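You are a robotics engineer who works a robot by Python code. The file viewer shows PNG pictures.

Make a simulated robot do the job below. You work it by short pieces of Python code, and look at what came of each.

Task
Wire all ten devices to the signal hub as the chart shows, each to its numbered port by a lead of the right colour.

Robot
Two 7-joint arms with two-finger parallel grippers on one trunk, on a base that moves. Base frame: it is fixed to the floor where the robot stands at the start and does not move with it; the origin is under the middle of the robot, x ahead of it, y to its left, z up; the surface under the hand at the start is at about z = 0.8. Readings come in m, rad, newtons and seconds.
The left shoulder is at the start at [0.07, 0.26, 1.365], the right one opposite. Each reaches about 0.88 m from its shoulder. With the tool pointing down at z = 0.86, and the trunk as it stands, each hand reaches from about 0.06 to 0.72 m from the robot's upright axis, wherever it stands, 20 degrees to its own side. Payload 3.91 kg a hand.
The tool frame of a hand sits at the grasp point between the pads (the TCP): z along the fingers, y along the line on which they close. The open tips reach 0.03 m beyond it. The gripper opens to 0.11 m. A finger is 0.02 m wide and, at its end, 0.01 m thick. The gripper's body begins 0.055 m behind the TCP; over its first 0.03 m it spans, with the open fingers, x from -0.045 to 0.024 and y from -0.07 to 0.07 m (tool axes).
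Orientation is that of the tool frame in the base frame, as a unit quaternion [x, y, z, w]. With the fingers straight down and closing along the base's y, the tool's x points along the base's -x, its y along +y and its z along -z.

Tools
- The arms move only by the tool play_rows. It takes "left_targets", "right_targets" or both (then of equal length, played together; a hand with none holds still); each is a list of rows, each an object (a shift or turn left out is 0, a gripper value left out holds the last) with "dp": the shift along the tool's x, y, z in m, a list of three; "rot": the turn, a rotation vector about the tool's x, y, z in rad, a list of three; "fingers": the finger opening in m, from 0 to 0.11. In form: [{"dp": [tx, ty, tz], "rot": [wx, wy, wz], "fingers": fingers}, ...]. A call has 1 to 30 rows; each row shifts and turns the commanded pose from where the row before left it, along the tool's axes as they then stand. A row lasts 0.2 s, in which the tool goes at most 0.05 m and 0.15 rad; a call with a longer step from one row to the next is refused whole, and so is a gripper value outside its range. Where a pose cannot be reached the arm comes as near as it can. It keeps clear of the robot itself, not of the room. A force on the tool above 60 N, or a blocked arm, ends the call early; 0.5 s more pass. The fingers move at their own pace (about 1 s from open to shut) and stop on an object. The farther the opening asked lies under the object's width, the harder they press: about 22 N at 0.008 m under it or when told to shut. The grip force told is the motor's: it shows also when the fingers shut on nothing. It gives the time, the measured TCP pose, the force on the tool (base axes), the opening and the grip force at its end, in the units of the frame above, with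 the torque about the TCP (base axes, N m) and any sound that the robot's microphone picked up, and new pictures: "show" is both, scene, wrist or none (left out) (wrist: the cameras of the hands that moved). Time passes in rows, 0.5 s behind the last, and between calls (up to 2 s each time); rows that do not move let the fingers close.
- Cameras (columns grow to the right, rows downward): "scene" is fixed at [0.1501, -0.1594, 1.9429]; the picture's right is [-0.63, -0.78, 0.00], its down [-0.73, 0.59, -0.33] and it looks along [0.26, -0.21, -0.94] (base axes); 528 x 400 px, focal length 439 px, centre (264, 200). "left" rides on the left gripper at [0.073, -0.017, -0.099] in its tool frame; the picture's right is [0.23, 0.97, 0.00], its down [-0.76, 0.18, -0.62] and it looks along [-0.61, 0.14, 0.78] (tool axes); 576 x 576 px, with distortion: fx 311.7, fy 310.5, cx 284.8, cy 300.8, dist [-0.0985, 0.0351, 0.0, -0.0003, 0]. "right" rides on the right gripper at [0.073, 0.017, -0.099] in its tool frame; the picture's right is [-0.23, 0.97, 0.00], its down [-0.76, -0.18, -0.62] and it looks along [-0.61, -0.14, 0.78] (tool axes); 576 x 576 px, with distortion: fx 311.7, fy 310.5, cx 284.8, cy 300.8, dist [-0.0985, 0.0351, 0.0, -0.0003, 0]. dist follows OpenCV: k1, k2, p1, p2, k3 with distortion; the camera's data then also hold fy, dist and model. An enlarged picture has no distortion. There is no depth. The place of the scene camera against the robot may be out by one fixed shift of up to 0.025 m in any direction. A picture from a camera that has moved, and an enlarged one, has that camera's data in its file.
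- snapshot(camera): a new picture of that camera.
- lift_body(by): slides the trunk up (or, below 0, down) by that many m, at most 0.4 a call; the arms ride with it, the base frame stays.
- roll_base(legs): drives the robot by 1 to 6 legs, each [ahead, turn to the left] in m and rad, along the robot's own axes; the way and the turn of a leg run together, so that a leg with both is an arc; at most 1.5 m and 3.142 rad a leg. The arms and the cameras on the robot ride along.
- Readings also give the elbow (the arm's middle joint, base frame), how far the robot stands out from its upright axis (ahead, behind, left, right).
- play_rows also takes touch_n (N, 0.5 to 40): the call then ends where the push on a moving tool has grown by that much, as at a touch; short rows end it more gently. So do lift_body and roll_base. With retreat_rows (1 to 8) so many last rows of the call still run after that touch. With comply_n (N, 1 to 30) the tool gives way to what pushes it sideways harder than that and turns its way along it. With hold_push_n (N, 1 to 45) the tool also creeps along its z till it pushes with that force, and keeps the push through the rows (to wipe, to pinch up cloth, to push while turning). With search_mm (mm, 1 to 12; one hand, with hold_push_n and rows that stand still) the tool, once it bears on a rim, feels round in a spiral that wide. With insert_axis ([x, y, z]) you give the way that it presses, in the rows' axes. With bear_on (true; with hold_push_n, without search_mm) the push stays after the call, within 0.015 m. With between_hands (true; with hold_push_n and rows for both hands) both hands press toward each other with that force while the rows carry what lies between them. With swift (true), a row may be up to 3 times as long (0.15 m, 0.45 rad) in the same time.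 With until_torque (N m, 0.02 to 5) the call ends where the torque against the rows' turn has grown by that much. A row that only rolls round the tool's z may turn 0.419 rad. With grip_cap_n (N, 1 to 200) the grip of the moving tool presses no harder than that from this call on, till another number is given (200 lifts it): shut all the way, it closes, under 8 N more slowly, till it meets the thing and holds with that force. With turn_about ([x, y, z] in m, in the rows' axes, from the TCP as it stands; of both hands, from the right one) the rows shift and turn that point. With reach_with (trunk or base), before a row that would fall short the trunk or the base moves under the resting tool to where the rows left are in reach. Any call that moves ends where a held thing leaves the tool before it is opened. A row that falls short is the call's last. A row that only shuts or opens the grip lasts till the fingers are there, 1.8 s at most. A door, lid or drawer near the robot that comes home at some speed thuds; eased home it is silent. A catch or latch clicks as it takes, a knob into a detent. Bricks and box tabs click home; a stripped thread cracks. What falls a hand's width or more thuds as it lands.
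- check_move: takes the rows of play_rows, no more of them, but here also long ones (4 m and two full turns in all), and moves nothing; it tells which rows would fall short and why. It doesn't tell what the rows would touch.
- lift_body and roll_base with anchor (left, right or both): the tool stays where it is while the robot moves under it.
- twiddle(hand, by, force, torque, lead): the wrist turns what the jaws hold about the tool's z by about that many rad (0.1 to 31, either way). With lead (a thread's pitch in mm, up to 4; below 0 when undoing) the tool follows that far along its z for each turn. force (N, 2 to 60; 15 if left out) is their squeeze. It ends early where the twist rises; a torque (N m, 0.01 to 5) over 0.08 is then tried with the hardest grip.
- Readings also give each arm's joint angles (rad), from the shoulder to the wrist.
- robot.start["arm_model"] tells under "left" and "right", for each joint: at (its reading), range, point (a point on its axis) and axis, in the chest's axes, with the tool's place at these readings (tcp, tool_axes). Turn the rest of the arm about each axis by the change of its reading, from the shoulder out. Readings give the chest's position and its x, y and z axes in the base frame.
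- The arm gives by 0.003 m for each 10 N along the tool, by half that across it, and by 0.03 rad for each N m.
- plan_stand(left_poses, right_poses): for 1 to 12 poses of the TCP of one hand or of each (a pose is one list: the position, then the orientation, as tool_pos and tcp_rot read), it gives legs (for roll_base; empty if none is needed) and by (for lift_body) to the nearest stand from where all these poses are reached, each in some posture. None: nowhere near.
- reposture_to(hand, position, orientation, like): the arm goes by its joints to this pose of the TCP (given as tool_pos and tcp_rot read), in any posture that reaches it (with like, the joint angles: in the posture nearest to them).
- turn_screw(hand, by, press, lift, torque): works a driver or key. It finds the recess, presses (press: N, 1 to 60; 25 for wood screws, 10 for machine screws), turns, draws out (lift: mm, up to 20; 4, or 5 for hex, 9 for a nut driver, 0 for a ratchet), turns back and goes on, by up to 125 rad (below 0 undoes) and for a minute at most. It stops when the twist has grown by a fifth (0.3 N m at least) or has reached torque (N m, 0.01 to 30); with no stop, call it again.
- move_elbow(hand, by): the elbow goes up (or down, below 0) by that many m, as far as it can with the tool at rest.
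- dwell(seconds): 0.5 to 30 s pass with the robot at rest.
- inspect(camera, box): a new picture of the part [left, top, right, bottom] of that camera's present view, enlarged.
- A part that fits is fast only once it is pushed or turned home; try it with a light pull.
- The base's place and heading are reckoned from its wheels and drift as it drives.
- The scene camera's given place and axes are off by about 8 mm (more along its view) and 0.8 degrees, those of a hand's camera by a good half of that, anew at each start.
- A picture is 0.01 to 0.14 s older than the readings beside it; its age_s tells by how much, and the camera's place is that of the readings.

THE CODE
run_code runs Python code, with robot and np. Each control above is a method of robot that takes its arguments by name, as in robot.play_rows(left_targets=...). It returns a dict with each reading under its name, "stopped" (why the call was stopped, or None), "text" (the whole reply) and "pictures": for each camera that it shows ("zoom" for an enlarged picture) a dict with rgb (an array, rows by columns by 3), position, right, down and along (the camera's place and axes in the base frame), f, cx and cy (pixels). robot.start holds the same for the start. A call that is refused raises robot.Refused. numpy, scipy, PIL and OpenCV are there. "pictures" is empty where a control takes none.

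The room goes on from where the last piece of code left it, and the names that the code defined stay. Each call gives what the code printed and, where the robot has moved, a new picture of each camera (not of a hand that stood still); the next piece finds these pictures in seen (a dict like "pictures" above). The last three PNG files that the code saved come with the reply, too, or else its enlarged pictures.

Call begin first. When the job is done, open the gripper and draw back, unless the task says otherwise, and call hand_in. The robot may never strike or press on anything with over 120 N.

Request:
begin()

```text
The code runs in /workdir/runs/start0.
time: 0.0
left_tool_pos: [0.4564, -0.0251, 1.0984]
left_tcp_rot: [-0.001, 1.0, 0.0, 0.0]
left_force: [0.4, 0.1, 0.5]
left_torque: [0.0, 0.01, -0.02]
left_finger_gap: 0.1101
left_finger_force: 0.1
left_joint angles: [1.962, -0.154, -2.133, 1.719, -0.902, 0.298, -2.85]
left_elbow: [0.4183, 0.1762, 1.4874]
right_tool_pos: [0.3562, -0.453, 1.0878]
right_tcp_rot: [0.0, 1.0, 0.0, 0.0]
right_force: [0.8, 0.0, 0.9]
right_torque: [-0.03, 0.02, 0.0]
right_finger_gap: 0.1099
right_finger_force: 0.0
right_joint angles: [-0.716, 2.086, 0.274, 2.251, -0.944, 0.003, 2.508]
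right_elbow: [0.2187, -0.5863, 1.4936]
trunk travel left (down, up): [-0.875, 0.065]
robot x, y, heading: [-0.0017, -0.0005, 0.006]
stands out: [0.504, 0.284, 0.325, 0.67]
chest position: [-0.0, -0.0, 1.3648]
chest axes: [[1.0, 0.0, -0.0002], [0.0, 1.0, 0.0003], [0.0002, -0.0003, 1.0]]
at 0 s; pictures: scene, right, left
```

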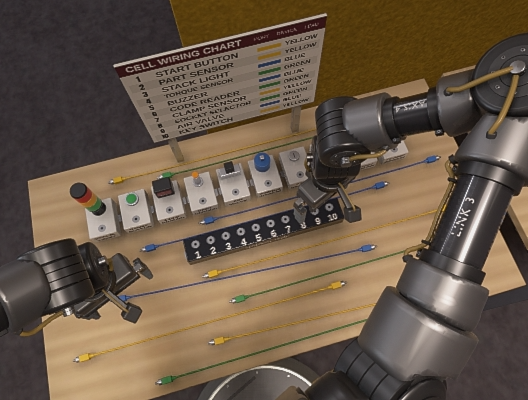

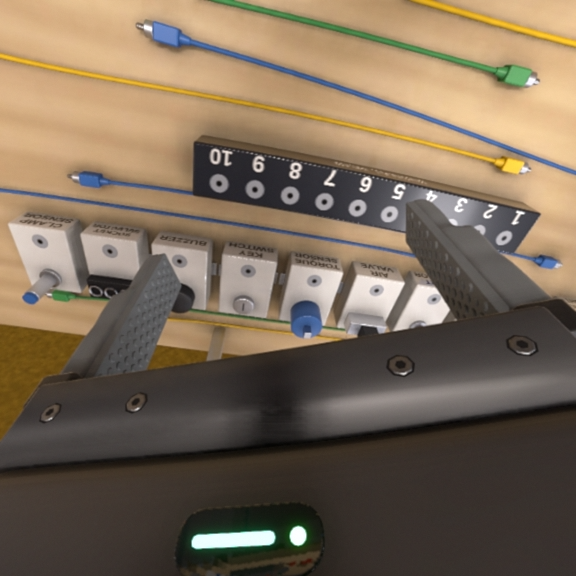

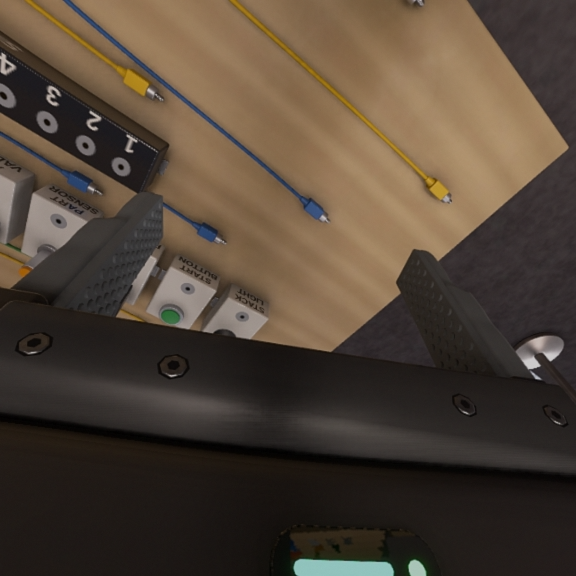

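```python
import json, time
print(robot.start.keys())
print(json.dumps({k:v for k,v in robot.start.items() if k not in('pictures','text')},default=str)[:6000])
for c,p in robot.start['pictures'].items():
    print(c,{k:v for k,v in p.items() if k!='rgb'})
from PIL import Image
r=robot.inspect(camera='scene',box=[105,0,335,150])
Image.fromarray(r['pictures']['zoom']['rgb']).save('a.png')
print({k:v for k,v in r['pictures']['zoom'].items() if k!='rgb'})
r=robot.inspect(camera='scene',box=[20,110,270,300])
Image.fromarray(r['pictures']['zoom']['rgb']).save('b.png')
r=robot.inspect(camera='scene',box=[220,80,480,290])
Image.fromarray(r['pictures']['zoom']['rgb']).save('c.png')
```

```text
dict_keys(['stopped', 'text', 'time', 'left_tool_pos', 'left_tcp_rot', 'left_force', 'left_torque', 'left_finger_gap', 'left_finger_force', 'left_joint angles', 'left_elbow', 'right_tool_pos', 'right_tcp_rot', 'right_force', 'right_torque', 'right_finger_gap', 'right_finger_force', 'right_joint angles', 'right_elbow', 'trunk travel left (down, up)', 'robot x, y, heading', 'stands out', 'chest position', 'chest axes', 'pictures', 'arm_model'])
{"stopped": null, "time": 0.0, "left_tool_pos": [0.4564, -0.0251, 1.0984], "left_tcp_rot": [-0.001, 1.0, 0.0, 0.0], "left_force": [0.4, 0.1, 0.5], "left_torque": [0.0, 0.01, -0.02], "left_finger_gap": 0.1101, "left_finger_force": 0.1, "left_joint angles": [1.962, -0.154, -2.133, 1.719, -0.902, 0.298, -2.85], "left_elbow": [0.4183, 0.1762, 1.4874], "right_tool_pos": [0.3562, -0.453, 1.0878], "right_tcp_rot": [0.0, 1.0, 0.0, 0.0], "right_force": [0.8, 0.0, 0.9], "right_torque": [-0.03, 0.02, 0.0], "right_finger_gap": 0.1099, "right_finger_force": 0.0, "right_joint angles": [-0.716, 2.086, 0.274, 2.251, -0.944, 0.003, 2.508], "right_elbow": [0.2187, -0.5863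, 1.4936], "trunk travel left (down, up)": [-0.875, 0.065], "robot x, y, heading": [-0.0017, -0.0005, 0.006], "stands out": [0.504, 0.284, 0.325, 0.67], "chest position": [-0.0, -0.0, 1.3648], "chest axes": [[1.0, 0.0, -0.0002], [0.0, 1.0, 0.0003], [0.0002, -0.0003, 1.0]], "arm_model": {"left": {"at": [1.96262, -0.15411, -2.13349, 1.71897, -0.90286, 0.2981, -2.84942], "range": [[-1.15192, 2.96706], [-0.40143, 2.56563], [-2.56563, 2.56563], [0.03491, 2.51327], [-1.46608, 1.46608], [-2.00713, 2.00713], [-3.00197, 3.00197]], "point": [[0.0698, 0.1881, 0.0], [0.0698, 0.2605, 0.0], [0.1735, 0.2431, 0.0429], [0.4179, 0.1766, 0.126], [0.4343, -0.0186, -0.0023], [0.4561, -0.0251, -0.0764], [0.4561, -0.0251, -0.1314]], "axis": [[0.0, -1.0, 0.0003], [-0.382, 0.0002, 0.9242], [-0.9132, 0.1533, -0.3775], [0.3987, 0.527, -0.7505], [-0.9156, 0.275, -0.2933], [0.2877, 0.9577, 0.0001], [0.0003, -0.0002, 1.0]], "slides": [false, false, false, false, false, false, false], "tcp": [0.456, -0.0251, -0.2664], "tool_axes": [[-1.0, -0.0004, 0.0003], [-0.0004, 1.0, 0.0002], [-0.0003, 0.0002, -1.0]]}, "right": {"at": [-0.71506, 2.08514, 0.27454, 2.25217, -0.94492, 0.00314, 2.50804], "range": [[-1.15192, 2.96706], [-0.40143, 2.56563], [-2.56563, 2.56563], [0.03491, 2.51327], [-1.46608, 1.46608], [-2.00713, 2.00713], [-3.00197, 3.00197]], "point": [[0.0698, -0.1874, 0.0001], [0.0698, -0.2598, 0.0001], [0.1064, -0.3586, 0.0424], [0.2192, -0.5851, 0.1268], [0.3559, -0.4522, -0.0091], [0.3562, -0.4523, -0.0866], [0.3562, -0.4524, -0.1416]], "axis": [[0.0, -1.0, 0.0003], [-0.7552, 0.0002, 0.6555], [0.3225, -0.8705, 0.3717], [0.3446, 0.4738, 0.8104], [0.8058, -0.5922, 0.0036], [0.5922, 0.8058, 0.0], [0.0003, -0.0003, -1.0]], "slides": [false, false, false, false, false, false, false], "tcp": [0.3562, -0.4524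, -0.2766], "tool_axes": [[-1.0, 0.0002, -0.0003], [0.0002, 1.0, -0.0003], [0.0003, -0.0003, -1.0]]}}}
scene {'position': array([ 0.1501, -0.1594,  1.9429]), 'right': array([-0.6287, -0.7777,  0.    ]), 'down': array([-0.7331,  0.5926, -0.3338]), 'along': array([ 0.2596, -0.2098, -0.9427]), 'f': 439.3, 'cx': 264.0, 'cy': 200.0, 'age_s': 0.02}
right {'position': array([ 0.2841, -0.4362,  1.1876]), 'right': array([ 0.2277,  0.9737, -0.0013]), 'down': array([ 0.762 , -0.1773,  0.6228]), 'along': array([ 0.6063, -0.1429, -0.7823]), 'f': 311.7, 'cx': 284.8, 'cy': 300.8, 'fy': 310.5, 'dist': array([-0.0985,  0.0351,  0.    , -0.0003,  0.    ]), 'model': 'radial', 'age_s': 0.046}
left {'position': array([ 0.3834, -0.0419,  1.1978]), 'right': array([-2.288e-01,  9.735e-01,  8.000e-04]), 'down': array([0.761 , 0.1784, 0.6238]), 'along': array([ 0.6071,  0.1433, -0.7816]), 'f': 311.7, 'cx': 284.8, 'cy': 300.8, 'fy': 310.5, 'dist': array([-0.0985,  0.0351,  0.    , -0.0003,  0.    ]), 'model': 'radial', 'age_s': 0.049}
{'position': array([ 0.1501, -0.1594,  1.9429]), 'right': array([-0.6287, -0.7777,  0.    ]), 'down': array([-0.7331,  0.5926, -0.3338]), 'along': array([ 0.2596, -0.2098, -0.9427]), 'f': 1008.4, 'cx': 365.0, 'cy': 459.1, 'age_s': 0.02}
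at 0 s; pictures: a.png, b.png, c.png
```

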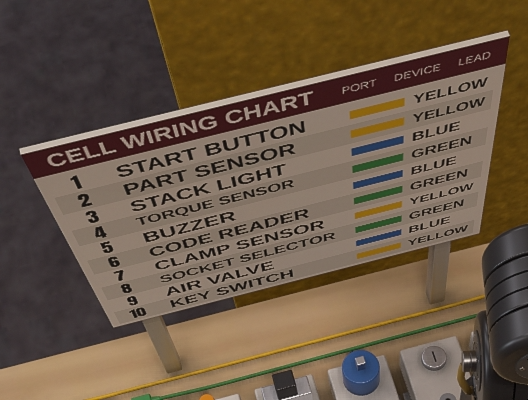

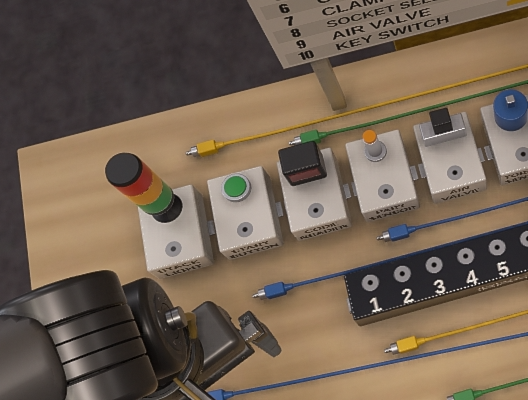

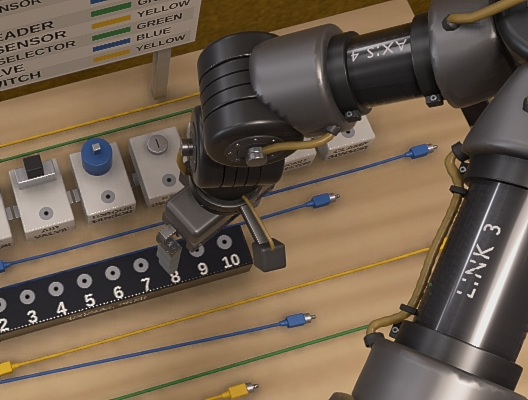

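```python
import cv2
from scipy.spatial.transform import Rotation as Rot
np.set_printoptions(precision=4,suppress=True,linewidth=160)
def ray(p,u,v):
    if 'dist' in p and p['dist'] is not None and np.any(p['dist']):
        K=np.array([[p['f'],0,p['cx']],[0,p.get('fy',p['f']),p['cy']],[0,0,1.]])
        x,y=cv2.undistortPointsIter(np.array([[[u,v]]],float),K,np.array(p['dist'],float),None,None,(3,50,1e-9))[0,0]
    else:
        x=(u-p['cx'])/p['f']; y=(v-p['cy'])/p.get('fy',p['f'])
    d=np.array(p['along'])+x*np.array(p['right'])+y*np.array(p['down'])
    return d/np.linalg.norm(d)
def onz(p,u,v,z):
    d=ray(p,u,v); o=np.array(p['position']); return o+d*(z-o[2])/d[2]
def proj(p,X):
    d=np.array(X)-p['position']; z=d@p['along']; x=d@p['right']/z; y=d@p['down']/z
    if 'dist' in p and p['dist'] is not None:
        k1,k2,p1,p2,k3=p['dist']; r2=x*x+y*y; s=1+k1*r2+k2*r2*r2+k3*r2**3
        x,y=x*s+2*p1*x*y+p2*(r2+2*x*x), y*s+p1*(r2+2*y*y)+2*p2*x*y
    return np.array([p['cx']+p['f']*x,p['cy']+p.get('fy',p['f'])*y])
sc=robot.start['pictures']['scene']
for n,(u,v,z) in dict(p1=(196,243,.83),p10=(330,206,.83),stack=(102,228,.84),tl=(28,180,.8),tr=(424,79,.8),yb=(114,182,.8),gb=(165,176,.8),b1=(148,248,.8),b1e=(433,159,.8),b2=(208,220,.8),b2e=(381,186,.8),y=(211,273,.8),b3=(123,298,.8),b3e=(368,248,.8),g=(238,298,.8),y2=(83,357,.8),y2e=(337,284,.8),y3=(217,341,.8),g2=(165,381,.8),legl=(179,160,.8),legr=(296,131,.8),br=(527,256,.8)).items():
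    print(n,onz(sc,u,v,z))
r=robot.inspect(camera='scene',box=[20,230,280,400]); Image.fromarray(r['pictures']['zoom']['rgb']).save('a.png')
r=robot.inspect(camera='scene',box=[230,10,330,120]); Image.fromarray(r['pictures']['zoom']['rgb']).save('b.png')
r=robot.inspect(camera='right',box=[0,130,290,350]); Image.fromarray(r['pictures']['zoom']['rgb']).save('c.png')
```

```text
p1 [ 0.4755 -0.1952  0.83  ]
p10 [ 0.3324 -0.5336  0.83  ]
stack [ 0.6589 -0.0281  0.84  ]
tl [0.9273 0.0637 0.8   ]
tr [ 0.4625 -1.041   0.8   ]
yb [ 0.7705 -0.1207  0.8   ]
gb [ 0.6957 -0.2421  0.8   ]
b1 [ 0.5534 -0.089   0.8   ]
b1e [ 0.2581 -0.8669  0.8   ]
b2 [ 0.5156 -0.2592  0.8   ]
b2e [ 0.2918 -0.6938  0.8   ]
y [ 0.3947 -0.1794  0.8   ]
b3 [0.4848 0.0339 0.8   ]
b3e [ 0.1859 -0.5436  0.8   ]
g [ 0.2998 -0.1949  0.8   ]
y2 [0.4263 0.1876 0.8   ]
y2e [ 0.1671 -0.4157  0.8   ]
y3 [ 0.2498 -0.0902  0.8   ]
g2 [0.2551 0.0624 0.8   ]
legl [ 0.7113 -0.3013  0.8   ]
legr [ 0.5724 -0.621   0.8   ]
br [-0.0938 -0.8552  0.8   ]
at 0 s; pictures: a.png, b.png, c.png
```

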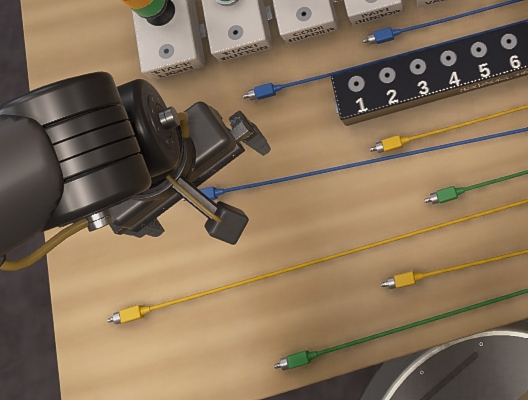

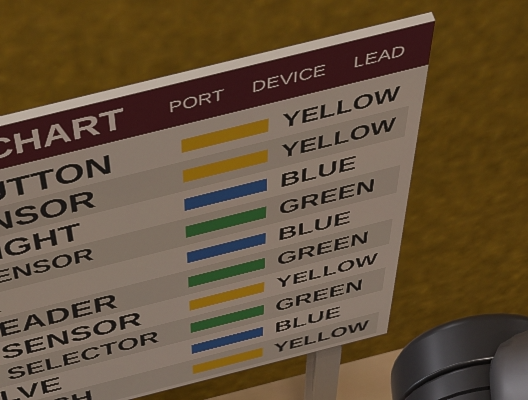

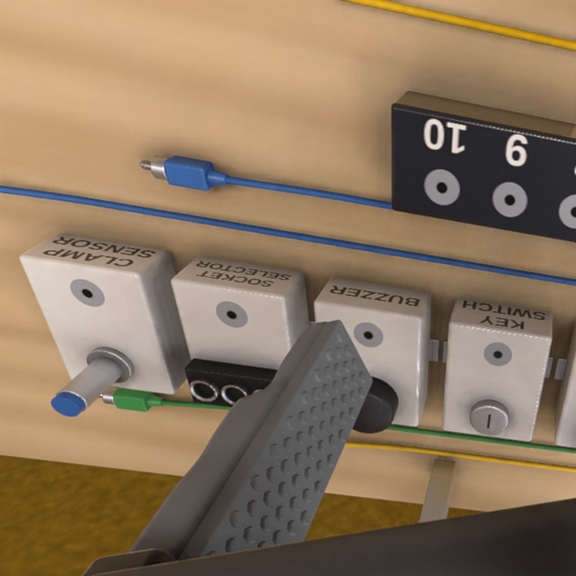

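```python
S={'r':robot.start}
def upd(r):
    if 'left_tool_pos' in r: S['r']=r
    return r
def pose(h):
    r=S['r']; return np.array(r[h+'_tool_pos'],float), Rot.from_quat(r[h+'_tcp_rot']).as_matrix()
def rows_between(p0,R0,p1,R1,step=0.04,rstep=0.13,nmin=1):
    rv=Rot.from_matrix(R0.T@R1).as_rotvec()
    n=max(nmin,int(np.ceil(np.linalg.norm(p1-p0)/step-1e-9)),int(np.ceil(np.linalg.norm(rv)/rstep-1e-9)))
    rows=[];R=R0
    for i in range(n):
        rows.append({'dp':[float(x) for x in R.T@((p1-p0)/n)],'rot':[float(x) for x in rv/n]})
        R=R@Rot.from_rotvec(rv/n).as_matrix()
    return rows
def path_rows(h,wps,step=0.04,rstep=0.13):
    p,R=pose(h); rows=[]
    for (p1,R1) in wps:
        p1=p if p1 is None else np.array(p1,float); R1=R if R1 is None else R1
        rows+=rows_between(p,R,p1,R1,step,rstep); p,R=p1,R1
    return rows
def brief(h,r=None):
    r=r or S['r']
    print(h,'t',r['time'],'pos',r[h+'_tool_pos'],'F',r[h+'_force'],'gap',r[h+'_finger_gap'],r[h+'_finger_force'],'q',r[h+'_joint angles'],'stopped',r['stopped'])
def play(h,rows,**kw):
    for i in range(0,len(rows),30):
        r=upd(robot.play_rows(**{h+'_targets':rows[i:i+30]},**kw))
        if r['stopped']: print('STOPPED',r['stopped']); break
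    return r
def go(h,p=None,R=None,step=0.04,rstep=0.13,fingers=None,**kw):
    rows=path_rows(h,[(p,R)],step,rstep)
    if fingers is not None: rows[0]['fingers']=fingers
    return play(h,rows,**kw)
RD=np.diag([-1.,1,-1])
def Rz(a): return Rot.from_euler('z',a).as_matrix()
print(robot.check_move(left_targets=path_rows('left',[([0.25,0.42,1.15],None)]))['text'])
print(robot.check_move(right_targets=path_rows('right',[([-0.05,-0.62,1.15],RD@Rz(0.8))]))['text'])
r=go('left',[0.25,0.42,1.15]); print(r['text'])
```

```text
left hand would fall short: row 8, 9, 10, 11, 12, 13 (row 8: joint 3, 4 at its end (1 is at the shoulder); short by 0.036 m and 0.0 rad; the last pose is in reach with the trunk moved by -0.2 m; with reach_with the robot looks for a place from which the rows are in reach)
every row is in reach
time: 3.3
left_tool_pos: [0.3441, 0.2192, 1.1289]
left_tcp_rot: [0.003, 1.0, 0.002, -0.006]
left_force: [0.4, -0.1, 0.3]
left_torque: [-0.01, -0.02, 0.01]
left_finger_gap: 0.1101
left_finger_force: 0.1
left_joint angles: [2.286, 0.29, -2.546, 2.512, -0.618, -0.038, -2.876]
left_elbow: [0.3668, 0.3506, 1.5902]
left hand out of reach, approached as far as the arm can: row 8 (row 8: joint 3, 4 at its end (1 is at the shoulder); short by 0.034 m and 0.017 rad)
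right_tool_pos: [0.3569, -0.4519, 1.0879]
right_tcp_rot: [0.0, 1.0, 0.0, 0.0]
right_force: [-0.6, 0.6, 1.3]
right_torque: [-0.05, -0.05, 0.0]
right_finger_gap: 0.1099
right_finger_force: 0.1
right_joint angles: [-0.716, 2.086, 0.274, 2.251, -0.944, 0.003, 2.508]
right_elbow: [0.2193, -0.584, 1.4862]
left joints allow a turn about the tool's z of: [0.0, -5.76]
trunk travel left (down, up): [-0.875, 0.065]
robot x, y, heading: [-0.0017, -0.0005, 0.006]
stands out: [0.438, 0.284, 0.429, 0.669]
chest position: [0.0007, 0.0005, 1.3655]
chest axes: [[1.0, 0.0, -0.0004], [0.0, 1.0, -0.0004], [0.0004, 0.0004, 1.0]]
at 3 s; pictures: scene, left
```

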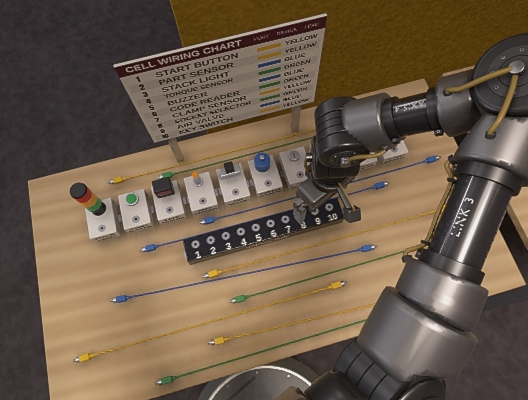

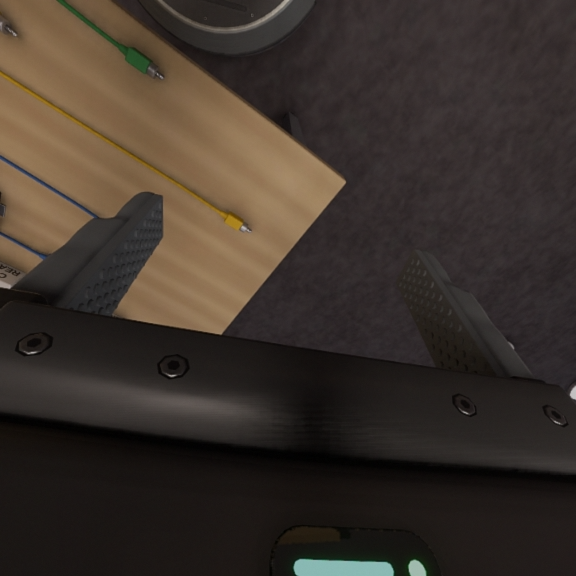

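```python
r=go('right',[-0.05,-0.62,1.15],RD@Rz(0.8)); brief('right')
r=robot.snapshot(camera='scene'); sc=r['pictures']['scene']
Image.fromarray(sc['rgb']).resize((1584,1200),Image.BICUBIC).save('a.png')
r=robot.inspect(camera='scene',box=[280,80,528,268]); Image.fromarray(r['pictures']['zoom']['rgb']).save('b.png')
r=robot.inspect(camera='scene',box=[280,210,528,400]); Image.fromarray(r['pictures']['zoom']['rgb']).save('c.png')
```

```text
right t 6.4 pos [-0.0481, -0.6207, 1.1517] F [0.5, 0.2, -1.1] gap 0.1099 0.2 q [0.553, 2.557, -1.855, 2.166, -0.398, 0.26, 2.011] stopped None
at 6 s; pictures: scene, right, a.png, b.png, c.png
```

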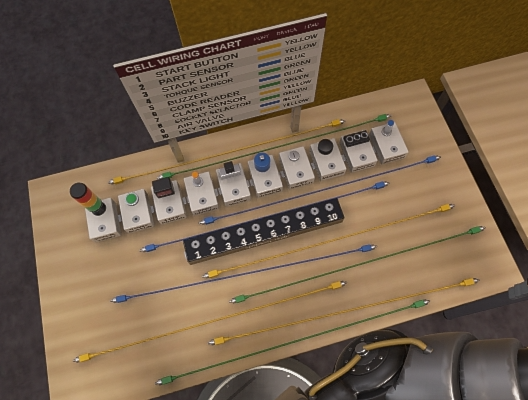

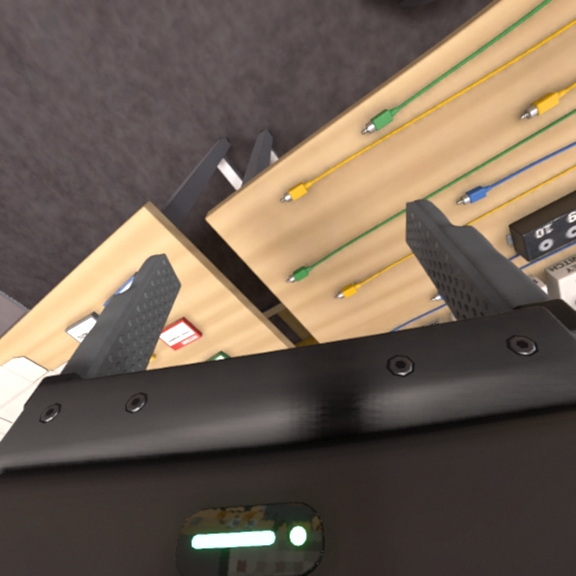

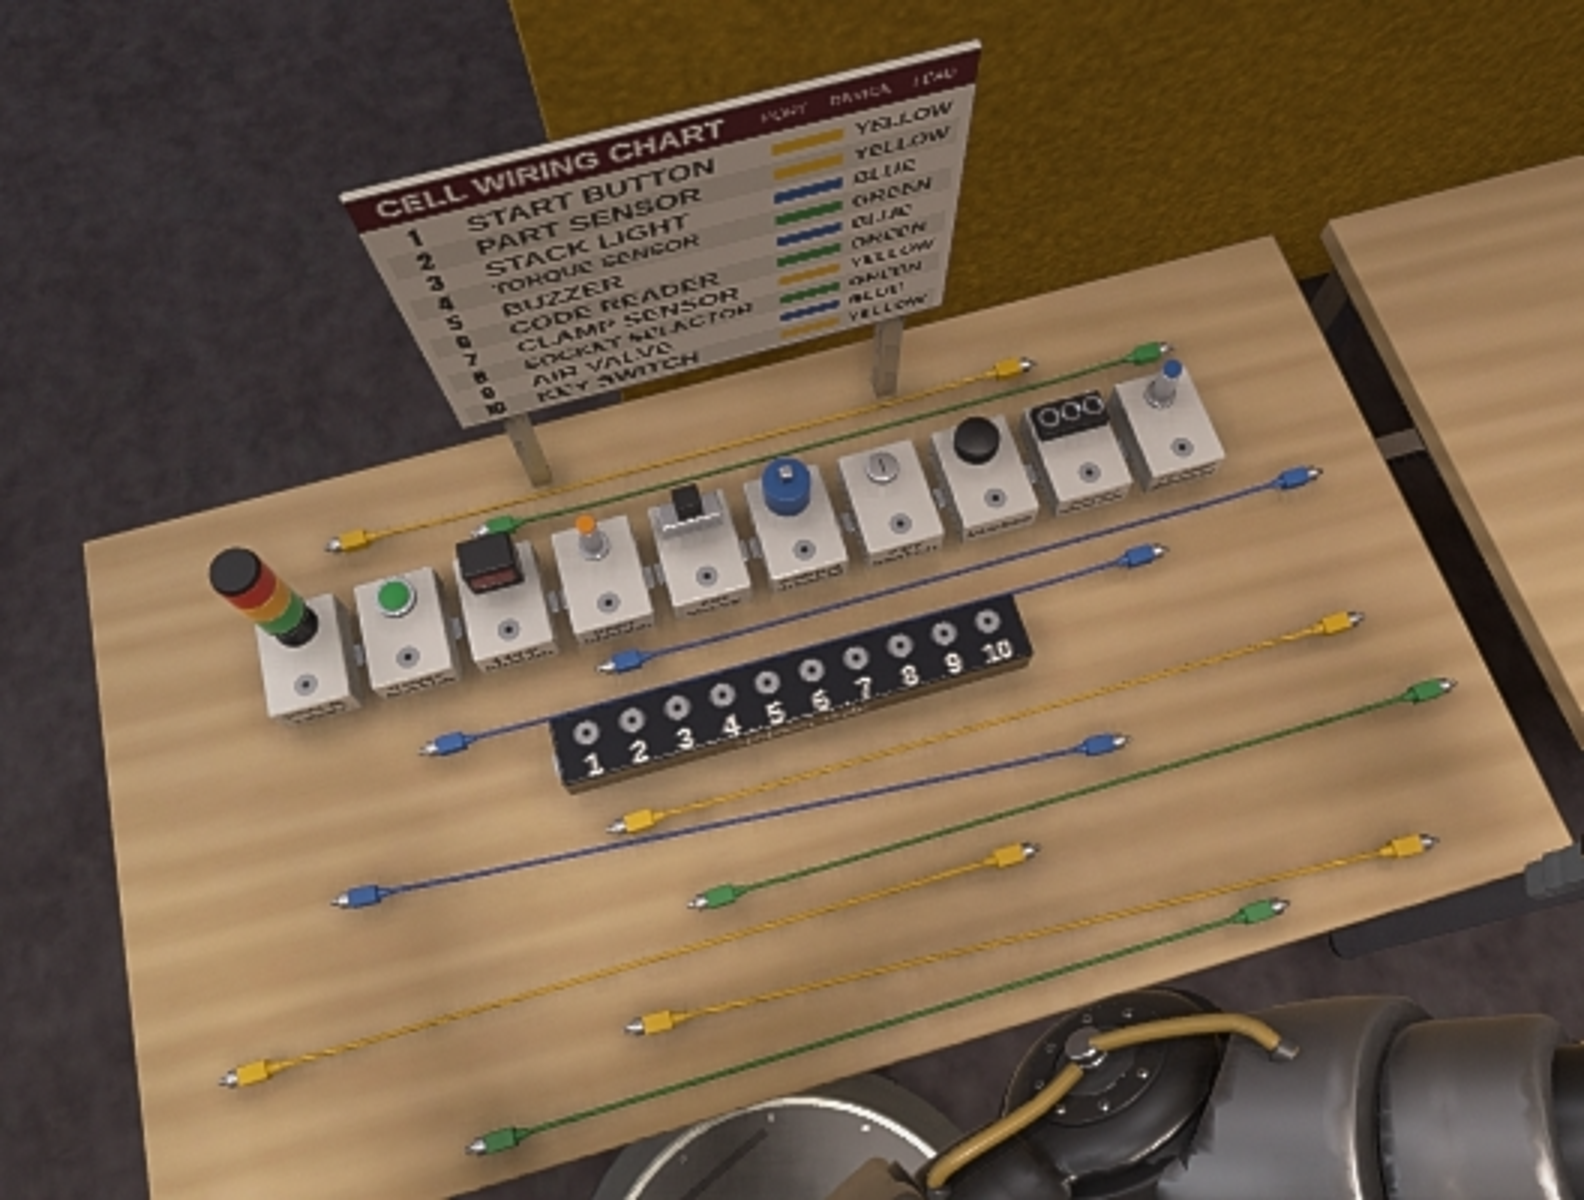

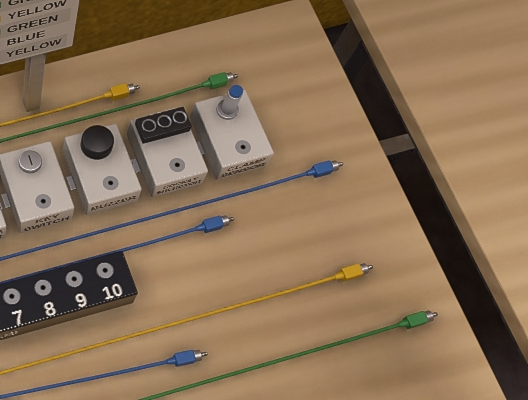

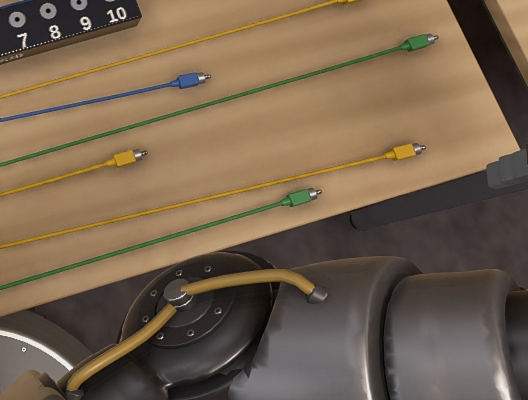

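```python
def P3(u,v,z): return onz(sc,(u+.5)/3-.5,(v+.5)/3-.5,z)
a=P3(586,732,.83); b=P3(987,621,.83)
tv=(a-b)/np.linalg.norm(a-b); TH=np.arctan2(tv[1],tv[0])-np.pi/2; print('TH',TH,np.degrees(TH),np.linalg.norm(a-b))
RT=Rz(TH)
def toT(p): return RT.T@np.array(p,float)
def toB(p): return RT@np.array(p,float)
leads0=dict(Yb=((352,541),(1010,369)),Gb=((498,528),(1146,353)),B1=((626,661),(1296,477)),B2=((450,743),(1141,555)),Y1=((638,821),(1338,623)),B3=((363,896),(1104,744)),G1=((717,896),(1428,690)),Y2=((252,1074),(1010,855)),Y3=((656,1022),(1410,846)),G2=((497,1141),(1260,911)))
for k,(u,v) in leads0.items():
    A=toT(P3(*u,.806));B=toT(P3(*v,.806)); print(k,A,B,round(np.linalg.norm(A-B),3))
for u in [(306,684),(407,657),(508,629),(608,602),(706,575),(803,549),(900,523),(995,498),(1089,472),(1182,447)]: print('dev',toT(P3(*u,.845)))
print('hub',toT(a),toT(b))
for n,u in dict(tl=(84,543),tr=(1273,238),br=(1572,845),fr=(800,1083),l=(150,1190),legl=(540,485),legr=(884,394)).items(): print(n,toT(P3(*u,.8)))

AM=robot.start['arm_model']
def fk(h,q,allj=False):
    m=AM[h]; R=np.eye(3); t=np.zeros(3); pts=[];axs=[]
    for i in range(7):
        a=np.array(m['axis'][i]); a=a/np.linalg.norm(a); p=np.array(m['point'][i])
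        pts.append(R@p+t); axs.append(R@a)
        th=q[i]-m['at'][i]; K=np.array([[0,-a[2],a[1]],[a[2],0,-a[0]],[-a[1],a[0],0]])
        Ri=np.eye(3)+np.sin(th)*K+(1-np.cos(th))*K@K
        t=t+R@(p-Ri@p); R=R@Ri
    P=R@np.array(m['tcp'])+t; RR=R@np.array(m['tool_axes']).T
    return (P,RR,np.array(pts),np.array(axs)) if allj else (P,RR)
def chest():
    r=S['r']; return np.array(r['chest position']),np.array(r['chest axes']).T
for h in ['left','right']:
    P,R=fk(h,S['r'][h+'_joint angles']); c,C=chest(); print(C@P+c,pose(h)[0],Rot.from_matrix((C@R).T@pose(h)[1]).as_rotvec())
    P,R,pts,axs=fk(h,np.zeros(7),True); print(P,R,pts,axs,sep='\n')
```

```text
TH -0.39948965427594096 -22.8890711491518 0.3662837655704529
Yb [0.7575 0.178  0.806 ] [ 0.7593 -0.4698  0.806 ] 0.648
Gb [0.7328 0.0448 0.806 ] [ 0.7392 -0.6037  0.806 ] 0.649
B1 [ 0.5736 -0.0394  0.806 ] [ 0.575  -0.6918  0.806 ] 0.652
B2 [0.5432 0.1275 0.806 ] [ 0.5413 -0.5222  0.806 ] 0.65
Y1 [ 0.4304 -0.0153  0.806 ] [ 0.4295 -0.6704  0.806 ] 0.655
B3 [0.433 0.224 0.806] [ 0.3828 -0.4262  0.806 ] 0.652
G1 [ 0.35   -0.0645  0.806 ] [ 0.349  -0.7218  0.806 ] 0.657
Y2 [0.3172 0.335  0.806 ] [ 0.3139 -0.3146  0.806 ] 0.65
Y3 [0.2654 0.01   0.806 ] [ 0.2261 -0.6471  0.806 ] 0.658
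G2 [0.2126 0.1542 0.806 ] [ 0.211 -0.502  0.806] 0.656
dev [0.6172 0.2296 0.845 ]
dev [0.6171 0.1413 0.845 ]
dev [0.618  0.0515 0.845 ]
dev [ 0.6182 -0.0386  0.845 ]
dev [ 0.6189 -0.1284  0.845 ]
dev [ 0.6189 -0.2183  0.845 ]
dev [ 0.6189 -0.3095  0.845 ]
dev [ 0.6185 -0.3999  0.845 ]
dev [ 0.6193 -0.491   0.845 ]
dev [ 0.6193 -0.5823  0.845 ]
hub [0.513 0.008 0.83 ] [ 0.513  -0.3583  0.83  ]
tl [0.8277 0.4204 0.8   ]
tr [ 0.831  -0.7792  0.8   ]
br [ 0.1883 -0.7849  0.8   ]
fr [ 0.1874 -0.0906  0.8   ]
l [0.2536 0.4277 0.8   ]
legl [ 0.7679 -0.0018  0.8   ]
legr [ 0.7702 -0.3447  0.8   ]
[0.3444 0.2179 1.1275] [0.3439 0.2179 1.1281] [-0.0014  0.002   0.0012]
[ 0.0698  0.2603 -0.878 ]
[[-1.      0.0001  0.    ]
 [ 0.0001  1.     -0.0002]
 [-0.     -0.0002 -1.    ]]
[[ 0.0698  0.1881  0.    ]
 [ 0.0698  0.2605 -0.    ]
 [ 0.0699  0.2605 -0.1136]
 [ 0.1009  0.2604 -0.3783]
 [ 0.0699  0.2604 -0.6104]
 [ 0.0699  0.2603 -0.688 ]
 [ 0.0699  0.2603 -0.743 ]]
[[ 0.     -1.      0.0003]
 [ 1.     -0.0001  0.0001]
 [-0.0001  0.0002  1.    ]
 [-0.0001 -1.      0.0002]
 [ 1.     -0.0001  0.0001]
 [-0.0002 -1.      0.0002]
 [-0.      0.0002  1.    ]]
[-0.0476 -0.6209  1.1493] [-0.0481 -0.6207  1.1517] [ 0.0003 -0.0012  0.0026]
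[ 0.07   -0.26   -0.8779]
[[-1.     -0.0001  0.0003]
 [-0.0001  1.     -0.0003]
 [-0.0003 -0.0003 -1.    ]]
[[ 0.0698 -0.1874  0.0001]
 [ 0.0698 -0.2598  0.0001]
 [ 0.0698 -0.2599 -0.1134]
 [ 0.1009 -0.2599 -0.3783]
 [ 0.07   -0.26   -0.6104]
 [ 0.07   -0.2601 -0.6879]
 [ 0.07   -0.26   -0.7429]]
[[ 0.     -1.      0.0003]
 [-1.      0.     -0.0002]
 [ 0.0003 -0.0003 -1.    ]
 [ 0.     -1.      0.0003]
 [-1.     -0.     -0.0003]
 [ 0.     -1.      0.0004]
 [ 0.0003 -0.0003 -1.    ]]
at 6 s; pictures: none, as the robot has not moved
```

```python
LIM=np.array(AM['left']['range'])
rng=np.random.default_rng(0)
def ik1(h,P,R,q0,it=60,center=0.0):
    q=np.array(q0,float); mid=LIM.mean(1); half=(LIM[:,1]-LIM[:,0])/2
    for k in range(it):
        p,Rr,pts,axs=fk(h,q,True)
        e=np.r_[P-p,0.25*cv2.Rodrigues(R@Rr.T)[0].ravel()]
        J=np.vstack([np.cross(axs,p-pts).T,0.25*axs.T])
        Ji=J.T@np.linalg.inv(J@J.T+1e-4*np.eye(6))
        dq=Ji@e
        if center and k<it-12:
            g=-((q-mid)/half)**5/half
            dq+=center*(np.eye(7)-Ji@J)@g
        elif np.linalg.norm(e)<2e-4: break
        m=np.abs(dq).max()
        if m>0.4: dq*=0.4/m
        q=np.clip(q+dq,LIM[:,0],LIM[:,1])
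    return q,np.linalg.norm(e)
def margin(q): return np.minimum(q-LIM[:,0],LIM[:,1]-q).min()
def ikbest(h,P,R,n=10,allsol=False):
    out=[]
    for i in range(n):
        q0=LIM[:,0]+(0.15+0.7*rng.random(7))*(LIM[:,1]-LIM[:,0])
        q,e=ik1(h,P,R,q0,60,0.5)
        if e<2e-3: out.append((margin(q),q))
    out.sort(key=lambda x:-x[0])
    return out if allsol else (out[0] if out else (-1,None))
UP=np.array([0,0,1.])
def frame(z,x):
    z=np.array(z,float);z/=np.linalg.norm(z); x=np.array(x,float); x=x-z*(x@z); x/=np.linalg.norm(x); return np.c_[x,np.cross(z,x),z]
def Rpick(d,a,camup):
    d=np.array(d,float); z=d*np.sin(a)-UP*np.cos(a); x=d*np.cos(a)+UP*np.sin(a)
    return frame(z,x if camup else -x)
t0=time.time()
def test(h,pt,R,base):
    bs,bt,bh,cz=base; C=Rz(bh)
    P=np.array(pt)-0.022*R[:,2]
    m,q=ikbest(h,C.T@(P-[bs,bt,cz]),C.T@R,5); return m,q
a=np.radians(45)
for base in [(-0.02,-0.175,0,1.365)]:
  for h in ['left']:
    for camup in [True,False]:
        print(base,h,'camup',camup)
        for k,(u,v) in leads0.items():
            A=toT(P3(*u,.806));B=toT(P3(*v,.806))
            m1,q1=test(h,A,Rpick([0,1,0],a,camup),base); m2,q2=test(h,B,Rpick([0,-1,0],a,camup),base)
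            print(k,round(m1,2),q1 if q1 is None else q1.round(2),round(m2,2))
        for t in [0.23,0.05,-0.13,-0.31]:
            m,q=test(h,[0.618,t,0.87],Rpick([1,0,0],a,not camup),base); print('dev',t,round(m,2),q if q is None else q.round(2))
        for t in [0.0,-0.18,-0.36]:
            m,q=test(h,[0.513,t,0.86],Rpick([1,0,0],a,not camup),base); print('hub',t,round(m,2),q if q is None else q.round(2))
print(time.time()-t0)
```

```text
(-0.02, -0.175, 0, 1.365) left camup True
Yb -1 None -1
Gb -1 None -1
B1 -1 None -1
B2 -1 None -1
Y1 -1 None -1
B3 0.16 [ 0.35  0.49 -0.83  1.43 -0.12 -1.84 -0.83] 0.19
G1 -1 None -1
Y2 0.27 [-0.03  0.71 -0.47  1.7  -0.5  -1.74 -0.58] 0.56
Y3 -1 None -1
G2 -1 None 0.08
dev 0.23 0.95 [ 0.28  0.55 -0.24  1.41 -0.44 -0.7   0.8 ]
dev 0.05 1.0 [ 0.77  0.6  -1.35  1.52 -0.18 -0.92  1.53]
dev -0.13 0.51 [ 0.57  0.11 -1.09  1.31  0.31 -1.09  0.81]
dev -0.31 0.06 [ 0.82 -0.34 -1.41  0.66  0.04 -1.    1.39]
hub 0.0 0.73 [ 0.37  0.51 -1.16  1.78  0.46 -1.12  0.79]
hub -0.18 0.56 [ 0.78  0.16 -1.68  1.52  0.09 -1.36  1.59]
hub -0.36 0.04 [ 0.74 -0.36 -1.63  0.87  0.06 -1.24  1.57]
(-0.02, -0.175, 0, 1.365) left camup False
Yb -1 None -1
Gb -1 None -1
B1 -1 None -1
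B2 0.37 [ 0.66  0.05 -1.07  0.68  0.8  -1.64  1.52] -1
Y1 -1 None -1
B3 0.16 [ 0.39  0.51 -0.96  1.43  0.18 -1.85  2.12] 0.19
G1 -1 None -1
Y2 0.28 [ 0.01  0.78 -0.7   1.72  0.01 -1.73  2.25] 0.54
Y3 -1 None -1
G2 -1 None 0.1
dev 0.23 1.09 [ 0.52  0.81 -0.88  1.42 -0.29 -0.59 -1.87]
dev 0.05 1.0 [ 0.89  0.6  -1.54  1.52 -0.2  -0.91 -1.43]
dev -0.13 0.61 [ 0.85  0.2  -1.47  1.31 -0.18 -1.11 -1.51]
dev -0.31 0.07 [ 0.85 -0.33 -1.47  0.66 -0.06 -1.   -1.62]
hub 0.0 0.73 [ 0.57  0.58 -1.44  1.78  0.35 -1.16 -2.01]
hub -0.18 0.12 [ 0.11 -0.28 -0.7   1.44  0.92 -0.78  2.87]
hub -0.36 0.04 [ 0.77 -0.36 -1.65  0.88 -0.03 -1.24 -1.48]
12.584105014801025
at 6 s; pictures: none, as the robot has not moved
```

```python
Rl=Rpick([-0.9,-0.3,0]/np.linalg.norm([0.9,0.3]),np.radians(30),False)
rows=path_rows('left',[([0.40,0.25,1.05],RD@Rz(-1.5)),([0.40,0.25,1.05],RD@Rz(-2.8)),([0.36,0.25,1.02],Rl)])
print(len(rows))
print(robot.check_move(left_targets=path_rows('left',[([0.40,0.25,1.05],RD@Rz(-1.5)),([0.40,0.25,1.05],RD@Rz(-2.8)),([0.36,0.25,1.02],Rl)],1,3))['text'])
r=play('left',rows); brief('left')
```

```text
29
every row is in reach
left t 13.3 pos [0.3598, 0.2493, 1.0202] F [-0.4, -0.1, 1.0] gap 0.1101 0.0 q [1.644, 0.677, -2.108, 1.995, -1.082, 0.375, 0.021] stopped None
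at 13 s; pictures: scene, left
```

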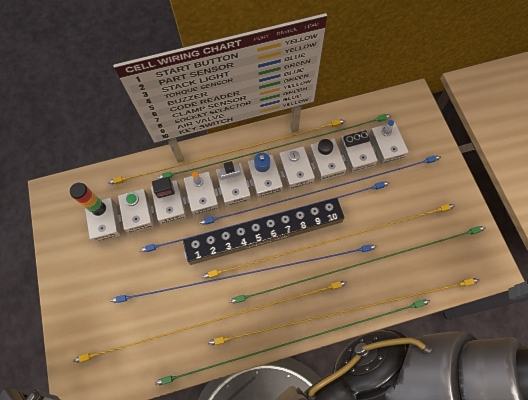

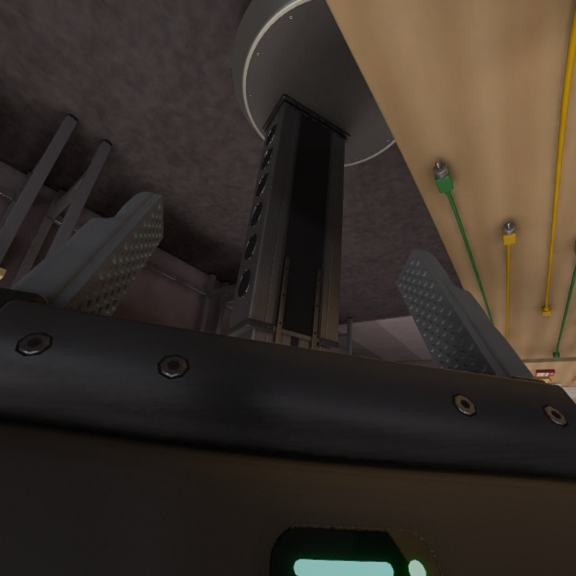

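```python
p=seen['left']
for z in [0.15,0.2,0.25,0.3]:
    print(z,onz(p,285,97,z),onz(p,348,135,z),onz(p,265,135,z),'rim',onz(p,245,85,z),onz(p,395,143,z),onz(p,290,10,z))
for u in [(275,325),(336,335),(232,325)]:
    d=ray(p,*u); print(u,[ (p['position']+d*k).round(3) for k in (0.5,0.6,0.7)])
a=np.radians(45)
for base in [(0.05,-0.175,0,1.25),(0.05,-0.175,0,1.365)]:
    print(base)
    for k,(u,v) in leads0.items():
        A=toT(P3(*u,.806));B=toT(P3(*v,.806))
        o=[]
        for h,X,d in [('left',A,[0,1,0]),('right',B,[0,-1,0]),('right',A,[0,1,0]),('left',B,[0,-1,0])]:
            for ang in [0,a]:
                o.append([round(test(h,X,Rpick(d,ang,cu),base)[0],2) for cu in (True,False)])
        print(k,np.array(o).ravel())
```

```text
0.15 [-0.1164  0.0838  0.15  ] [-0.1113 -0.159   0.15  ] [-0.276   0.0719  0.15  ] rim [-0.1506  0.203   0.15  ] [-0.0413 -0.3064  0.15  ] [0.0829 0.185  0.15  ]
0.2 [-0.085   0.0956  0.2   ] [-0.0802 -0.134   0.2   ] [-0.236   0.0844  0.2   ] rim [-0.1174  0.2084  0.2   ] [-0.014  -0.2733  0.2   ] [0.1034 0.1914 0.2   ]
0.25 [-0.0537  0.1075  0.25  ] [-0.0491 -0.1089  0.25  ] [-0.1959  0.097   0.25  ] rim [-0.0842  0.2138  0.25  ] [ 0.0132 -0.2403  0.25  ] [0.1239 0.1977 0.25  ]
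0.3 [-0.0223  0.1194  0.3   ] [-0.018  -0.0838  0.3   ] [-0.1559  0.1095  0.3   ] rim [-0.051   0.2192  0.3   ] [ 0.0405 -0.2072  0.3   ] [0.1445 0.2041 0.3   ]
(275, 325) [array([0.033, 0.092, 0.919]), array([-0.053,  0.05 ,  0.889]), array([-0.138,  0.008,  0.859])]
(336, 335) [array([0.083, 0.008, 0.926]), array([ 0.008, -0.051,  0.897]), array([-0.068, -0.11 ,  0.868])]
(232, 325) [array([0.005, 0.153, 0.929]), array([-0.086,  0.124,  0.901]), array([-0.178,  0.094,  0.872])]
(0.05, -0.175, 0, 1.25)
Yb [ 0.38  0.41 -1.   -1.    0.41  0.42 -1.   -1.   -1.   -1.   -1.   -1.   -1.   -1.   -1.   -1.  ]
Gb [ 0.44  0.41 -1.   -1.    0.4   0.43  0.38  0.39 -1.   -1.   -1.   -1.   -1.   -1.   -1.   -1.  ]
B1 [ 0.37  0.39 -1.   -1.    0.42  0.39  0.14  0.14 -1.   -1.    0.49  0.48 -1.   -1.   -1.   -1.  ]
B2 [ 0.37  0.39  0.02  0.01  0.12  0.12 -1.   -1.   -1.   -1.    0.   -1.   -1.   -1.   -1.   -1.  ]
Y1 [ 0.36  0.37 -1.   -1.    0.4   0.37  0.03  0.    0.   -1.    0.53  0.54 -1.   -1.   -1.   -1.  ]
B3 [ 0.34  0.23 -1.    0.    0.24  0.24 -1.    0.02 -1.   -1.   -1.   -1.   -1.   -1.    0.3   0.31]
G1 [ 0.28 -1.   -1.   -1.    0.39  0.41  0.1  -1.    0.    0.    0.56  0.56 -1.   -1.   -1.   -1.  ]
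Y2 [ 0.41  0.36  0.02  0.05  0.15  0.14 -1.   -1.   -1.   -1.   -1.   -1.   -1.   -1.    0.54  0.56]
Y3 [-1.   -1.   -1.   -1.    0.17  0.17 -1.   -1.   -1.   -1.    0.47  0.47 -1.   -1.   -1.   -1.  ]
G2 [-1.   -1.   -1.   -1.   -1.   -1.   -1.   -1.   -1.   -1.    0.09  0.11 -1.   -1.    0.09  0.11]
(0.05, -0.175, 0, 1.365)
Yb [-1 -1 -1 -1 -1 -1 -1 -1 -1 -1 -1 -1 -1 -1 -1 -1]
Gb [-1 -1 -1 -1 -1 -1 -1 -1 -1 -1 -1 -1 -1 -1 -1 -1]
B1 [ 0.36  0.31  0.22 -1.    0.42  0.51  0.52  0.55 -1.   -1.    0.1   0.32 -1.   -1.   -1.   -1.  ]
B2 [ 0.42 -1.    0.11  0.03  0.45  0.54  0.15  0.15 -1.   -1.   -1.   -1.   -1.   -1.   -1.   -1.  ]
Y1 [ 0.38  0.22  0.    0.    0.55  0.24  0.25  0.26 -1.    0.    0.48  0.47 -1.   -1.   -1.   -1.  ]
B3 [ 0.49  0.5   0.06  0.07  0.4   0.42  0.    0.   -1.   -1.   -1.   -1.   -1.   -1.    0.26  0.26]
G1 [ 0.34  0.34 -1.   -1.    0.7   0.24  0.36  0.25  0.19  0.17  0.64  0.66 -1.   -1.   -1.   -1.  ]
Y2 [ 0.71  0.22  0.27  0.18  0.26  0.23 -1.   -1.   -1.   -1.   -1.   -1.    0.14  0.12  0.59  0.59]
Y3 [ 0.31  0.32 -1.   -1.    0.5   0.22  0.19  0.16  0.04 -1.    0.47  0.46 -1.   -1.   -1.   -1.  ]
G2 [ 0.3   0.3  -1.    0.    0.3   0.29 -1.    0.   -1.   -1.    0.08  0.11 -1.   -1.    0.09  0.12]
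at 13 s; pictures: none, as the robot has not moved
```

```python
r=go('left',[0.42,0.25,1.12],RD@Rz(-1.5)); brief('left')
r=upd(robot.roll_base(legs=[[-0.10,0]])); print(r['text']); print({k:v for k,v in r['pictures']['scene'].items() if k!='rgb'})
```

```text
left t 17.0 pos [0.4199, 0.2512, 1.119] F [-0.7, 0.2, 1.1] gap 0.1101 0.1 q [1.986, 0.63, -2.126, 2.25, -1.129, 0.082, -1.669] stopped None
time: 18.3
left_tool_pos: [0.3256, 0.2524, 1.1157]
left_tcp_rot: [-0.683, 0.73, 0.004, -0.002]
left_force: [-0.1, -0.7, -0.3]
left_torque: [0.03, 0.06, 0.01]
left_finger_gap: 0.1101
left_finger_force: 0.1
left_joint angles: [1.988, 0.623, -2.126, 2.248, -1.133, 0.084, -1.662]
left_elbow: [0.2703, 0.4593, 1.482]
right_tool_pos: [-0.1396, -0.6205, 1.1499]
right_tcp_rot: [0.389, 0.921, -0.001, -0.002]
right_force: [0.7, -1.0, -0.6]
right_torque: [0.02, 0.06, -0.02]
right_finger_gap: 0.1099
right_finger_force: 0.0
right_joint angles: [0.548, 2.553, -1.862, 2.169, -0.382, 0.25, 2.012]
right_elbow: [-0.1919, -0.4954, 1.6182]
trunk travel left (down, up): [-0.877, 0.063]
robot x, y, heading: [-0.0981, 0.0031, 0.003]
stands out: [0.497, 0.284, 0.538, 0.678]
chest position: [-0.0925, 0.001, 1.3663]
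chest axes: [[1.0, 0.0016, -0.0054], [-0.0016, 1.0, -0.0001], [0.0054, 0.0001, 1.0]]
{'position': array([ 0.1501, -0.1594,  1.9429]), 'right': array([-0.6287, -0.7777,  0.    ]), 'down': array([-0.7331,  0.5926, -0.3338]), 'along': array([ 0.2596, -0.2098, -0.9427]), 'f': 439.3, 'cx': 264.0, 'cy': 200.0, 'age_s': 0.044}
at 18 s; pictures: scene, right, left
```

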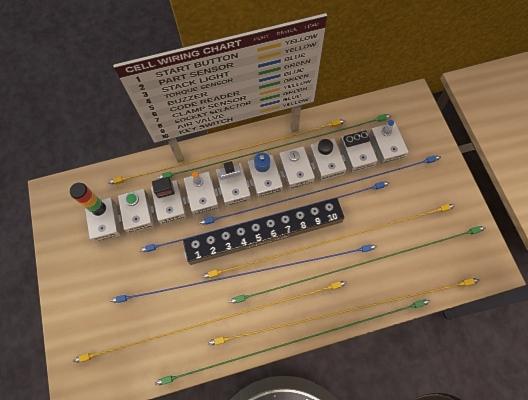

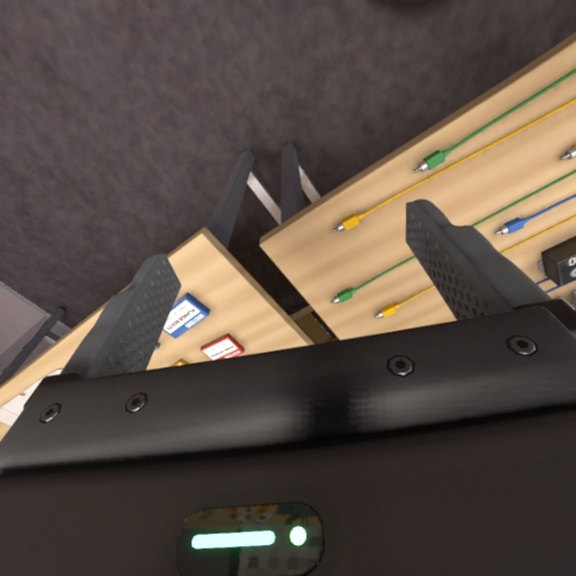

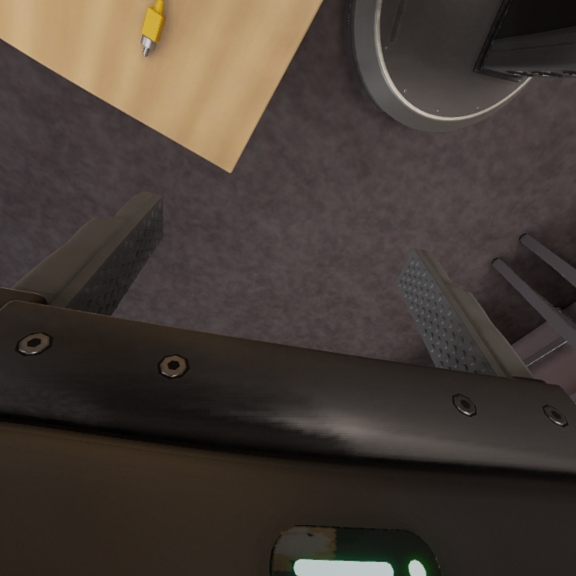

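```python
def quat(R): return [float(x) for x in Rot.from_matrix(R).as_quat()]
def repost(h,p,R,like=None):
    kw={} if like is None else {'like':[float(x) for x in like]}
    return upd(robot.reposture_to(hand=h,position=[float(x) for x in p],orientation=quat(R),**kw))
Rh=Rpick([1,0,0],np.radians(45),True)
m,qh=ikbest('left',np.array([0.45,0.30,-0.27]),Rh,12); print(m,qh)
c,C=chest()
for h,sg in [('left',1),('right',-1)]:
    r=repost(h,c+C@[0.45,0.30*sg,-0.27],C@Rh,qh); brief(h)
```

```text
0.011501592251157433 [ 0.0592  0.0246  0.0609  2.5018  0.279  -1.7853  2.8393]
left t 20.9 pos [0.3559, 0.3019, 1.0935] F [0.1, 0.0, 0.4] gap 0.1101 0.0 q [1.805, 0.723, -2.29, 2.508, -1.185, -1.103, 0.145] stopped None
right t 25.3 pos [0.356, -0.2991, 1.0946] F [-0.1, -0.5, -0.5] gap 0.1099 0.1 q [1.838, 0.721, -2.288, 2.525, -1.199, -1.07, 0.166] stopped None
at 25 s; pictures: scene, right, left
```

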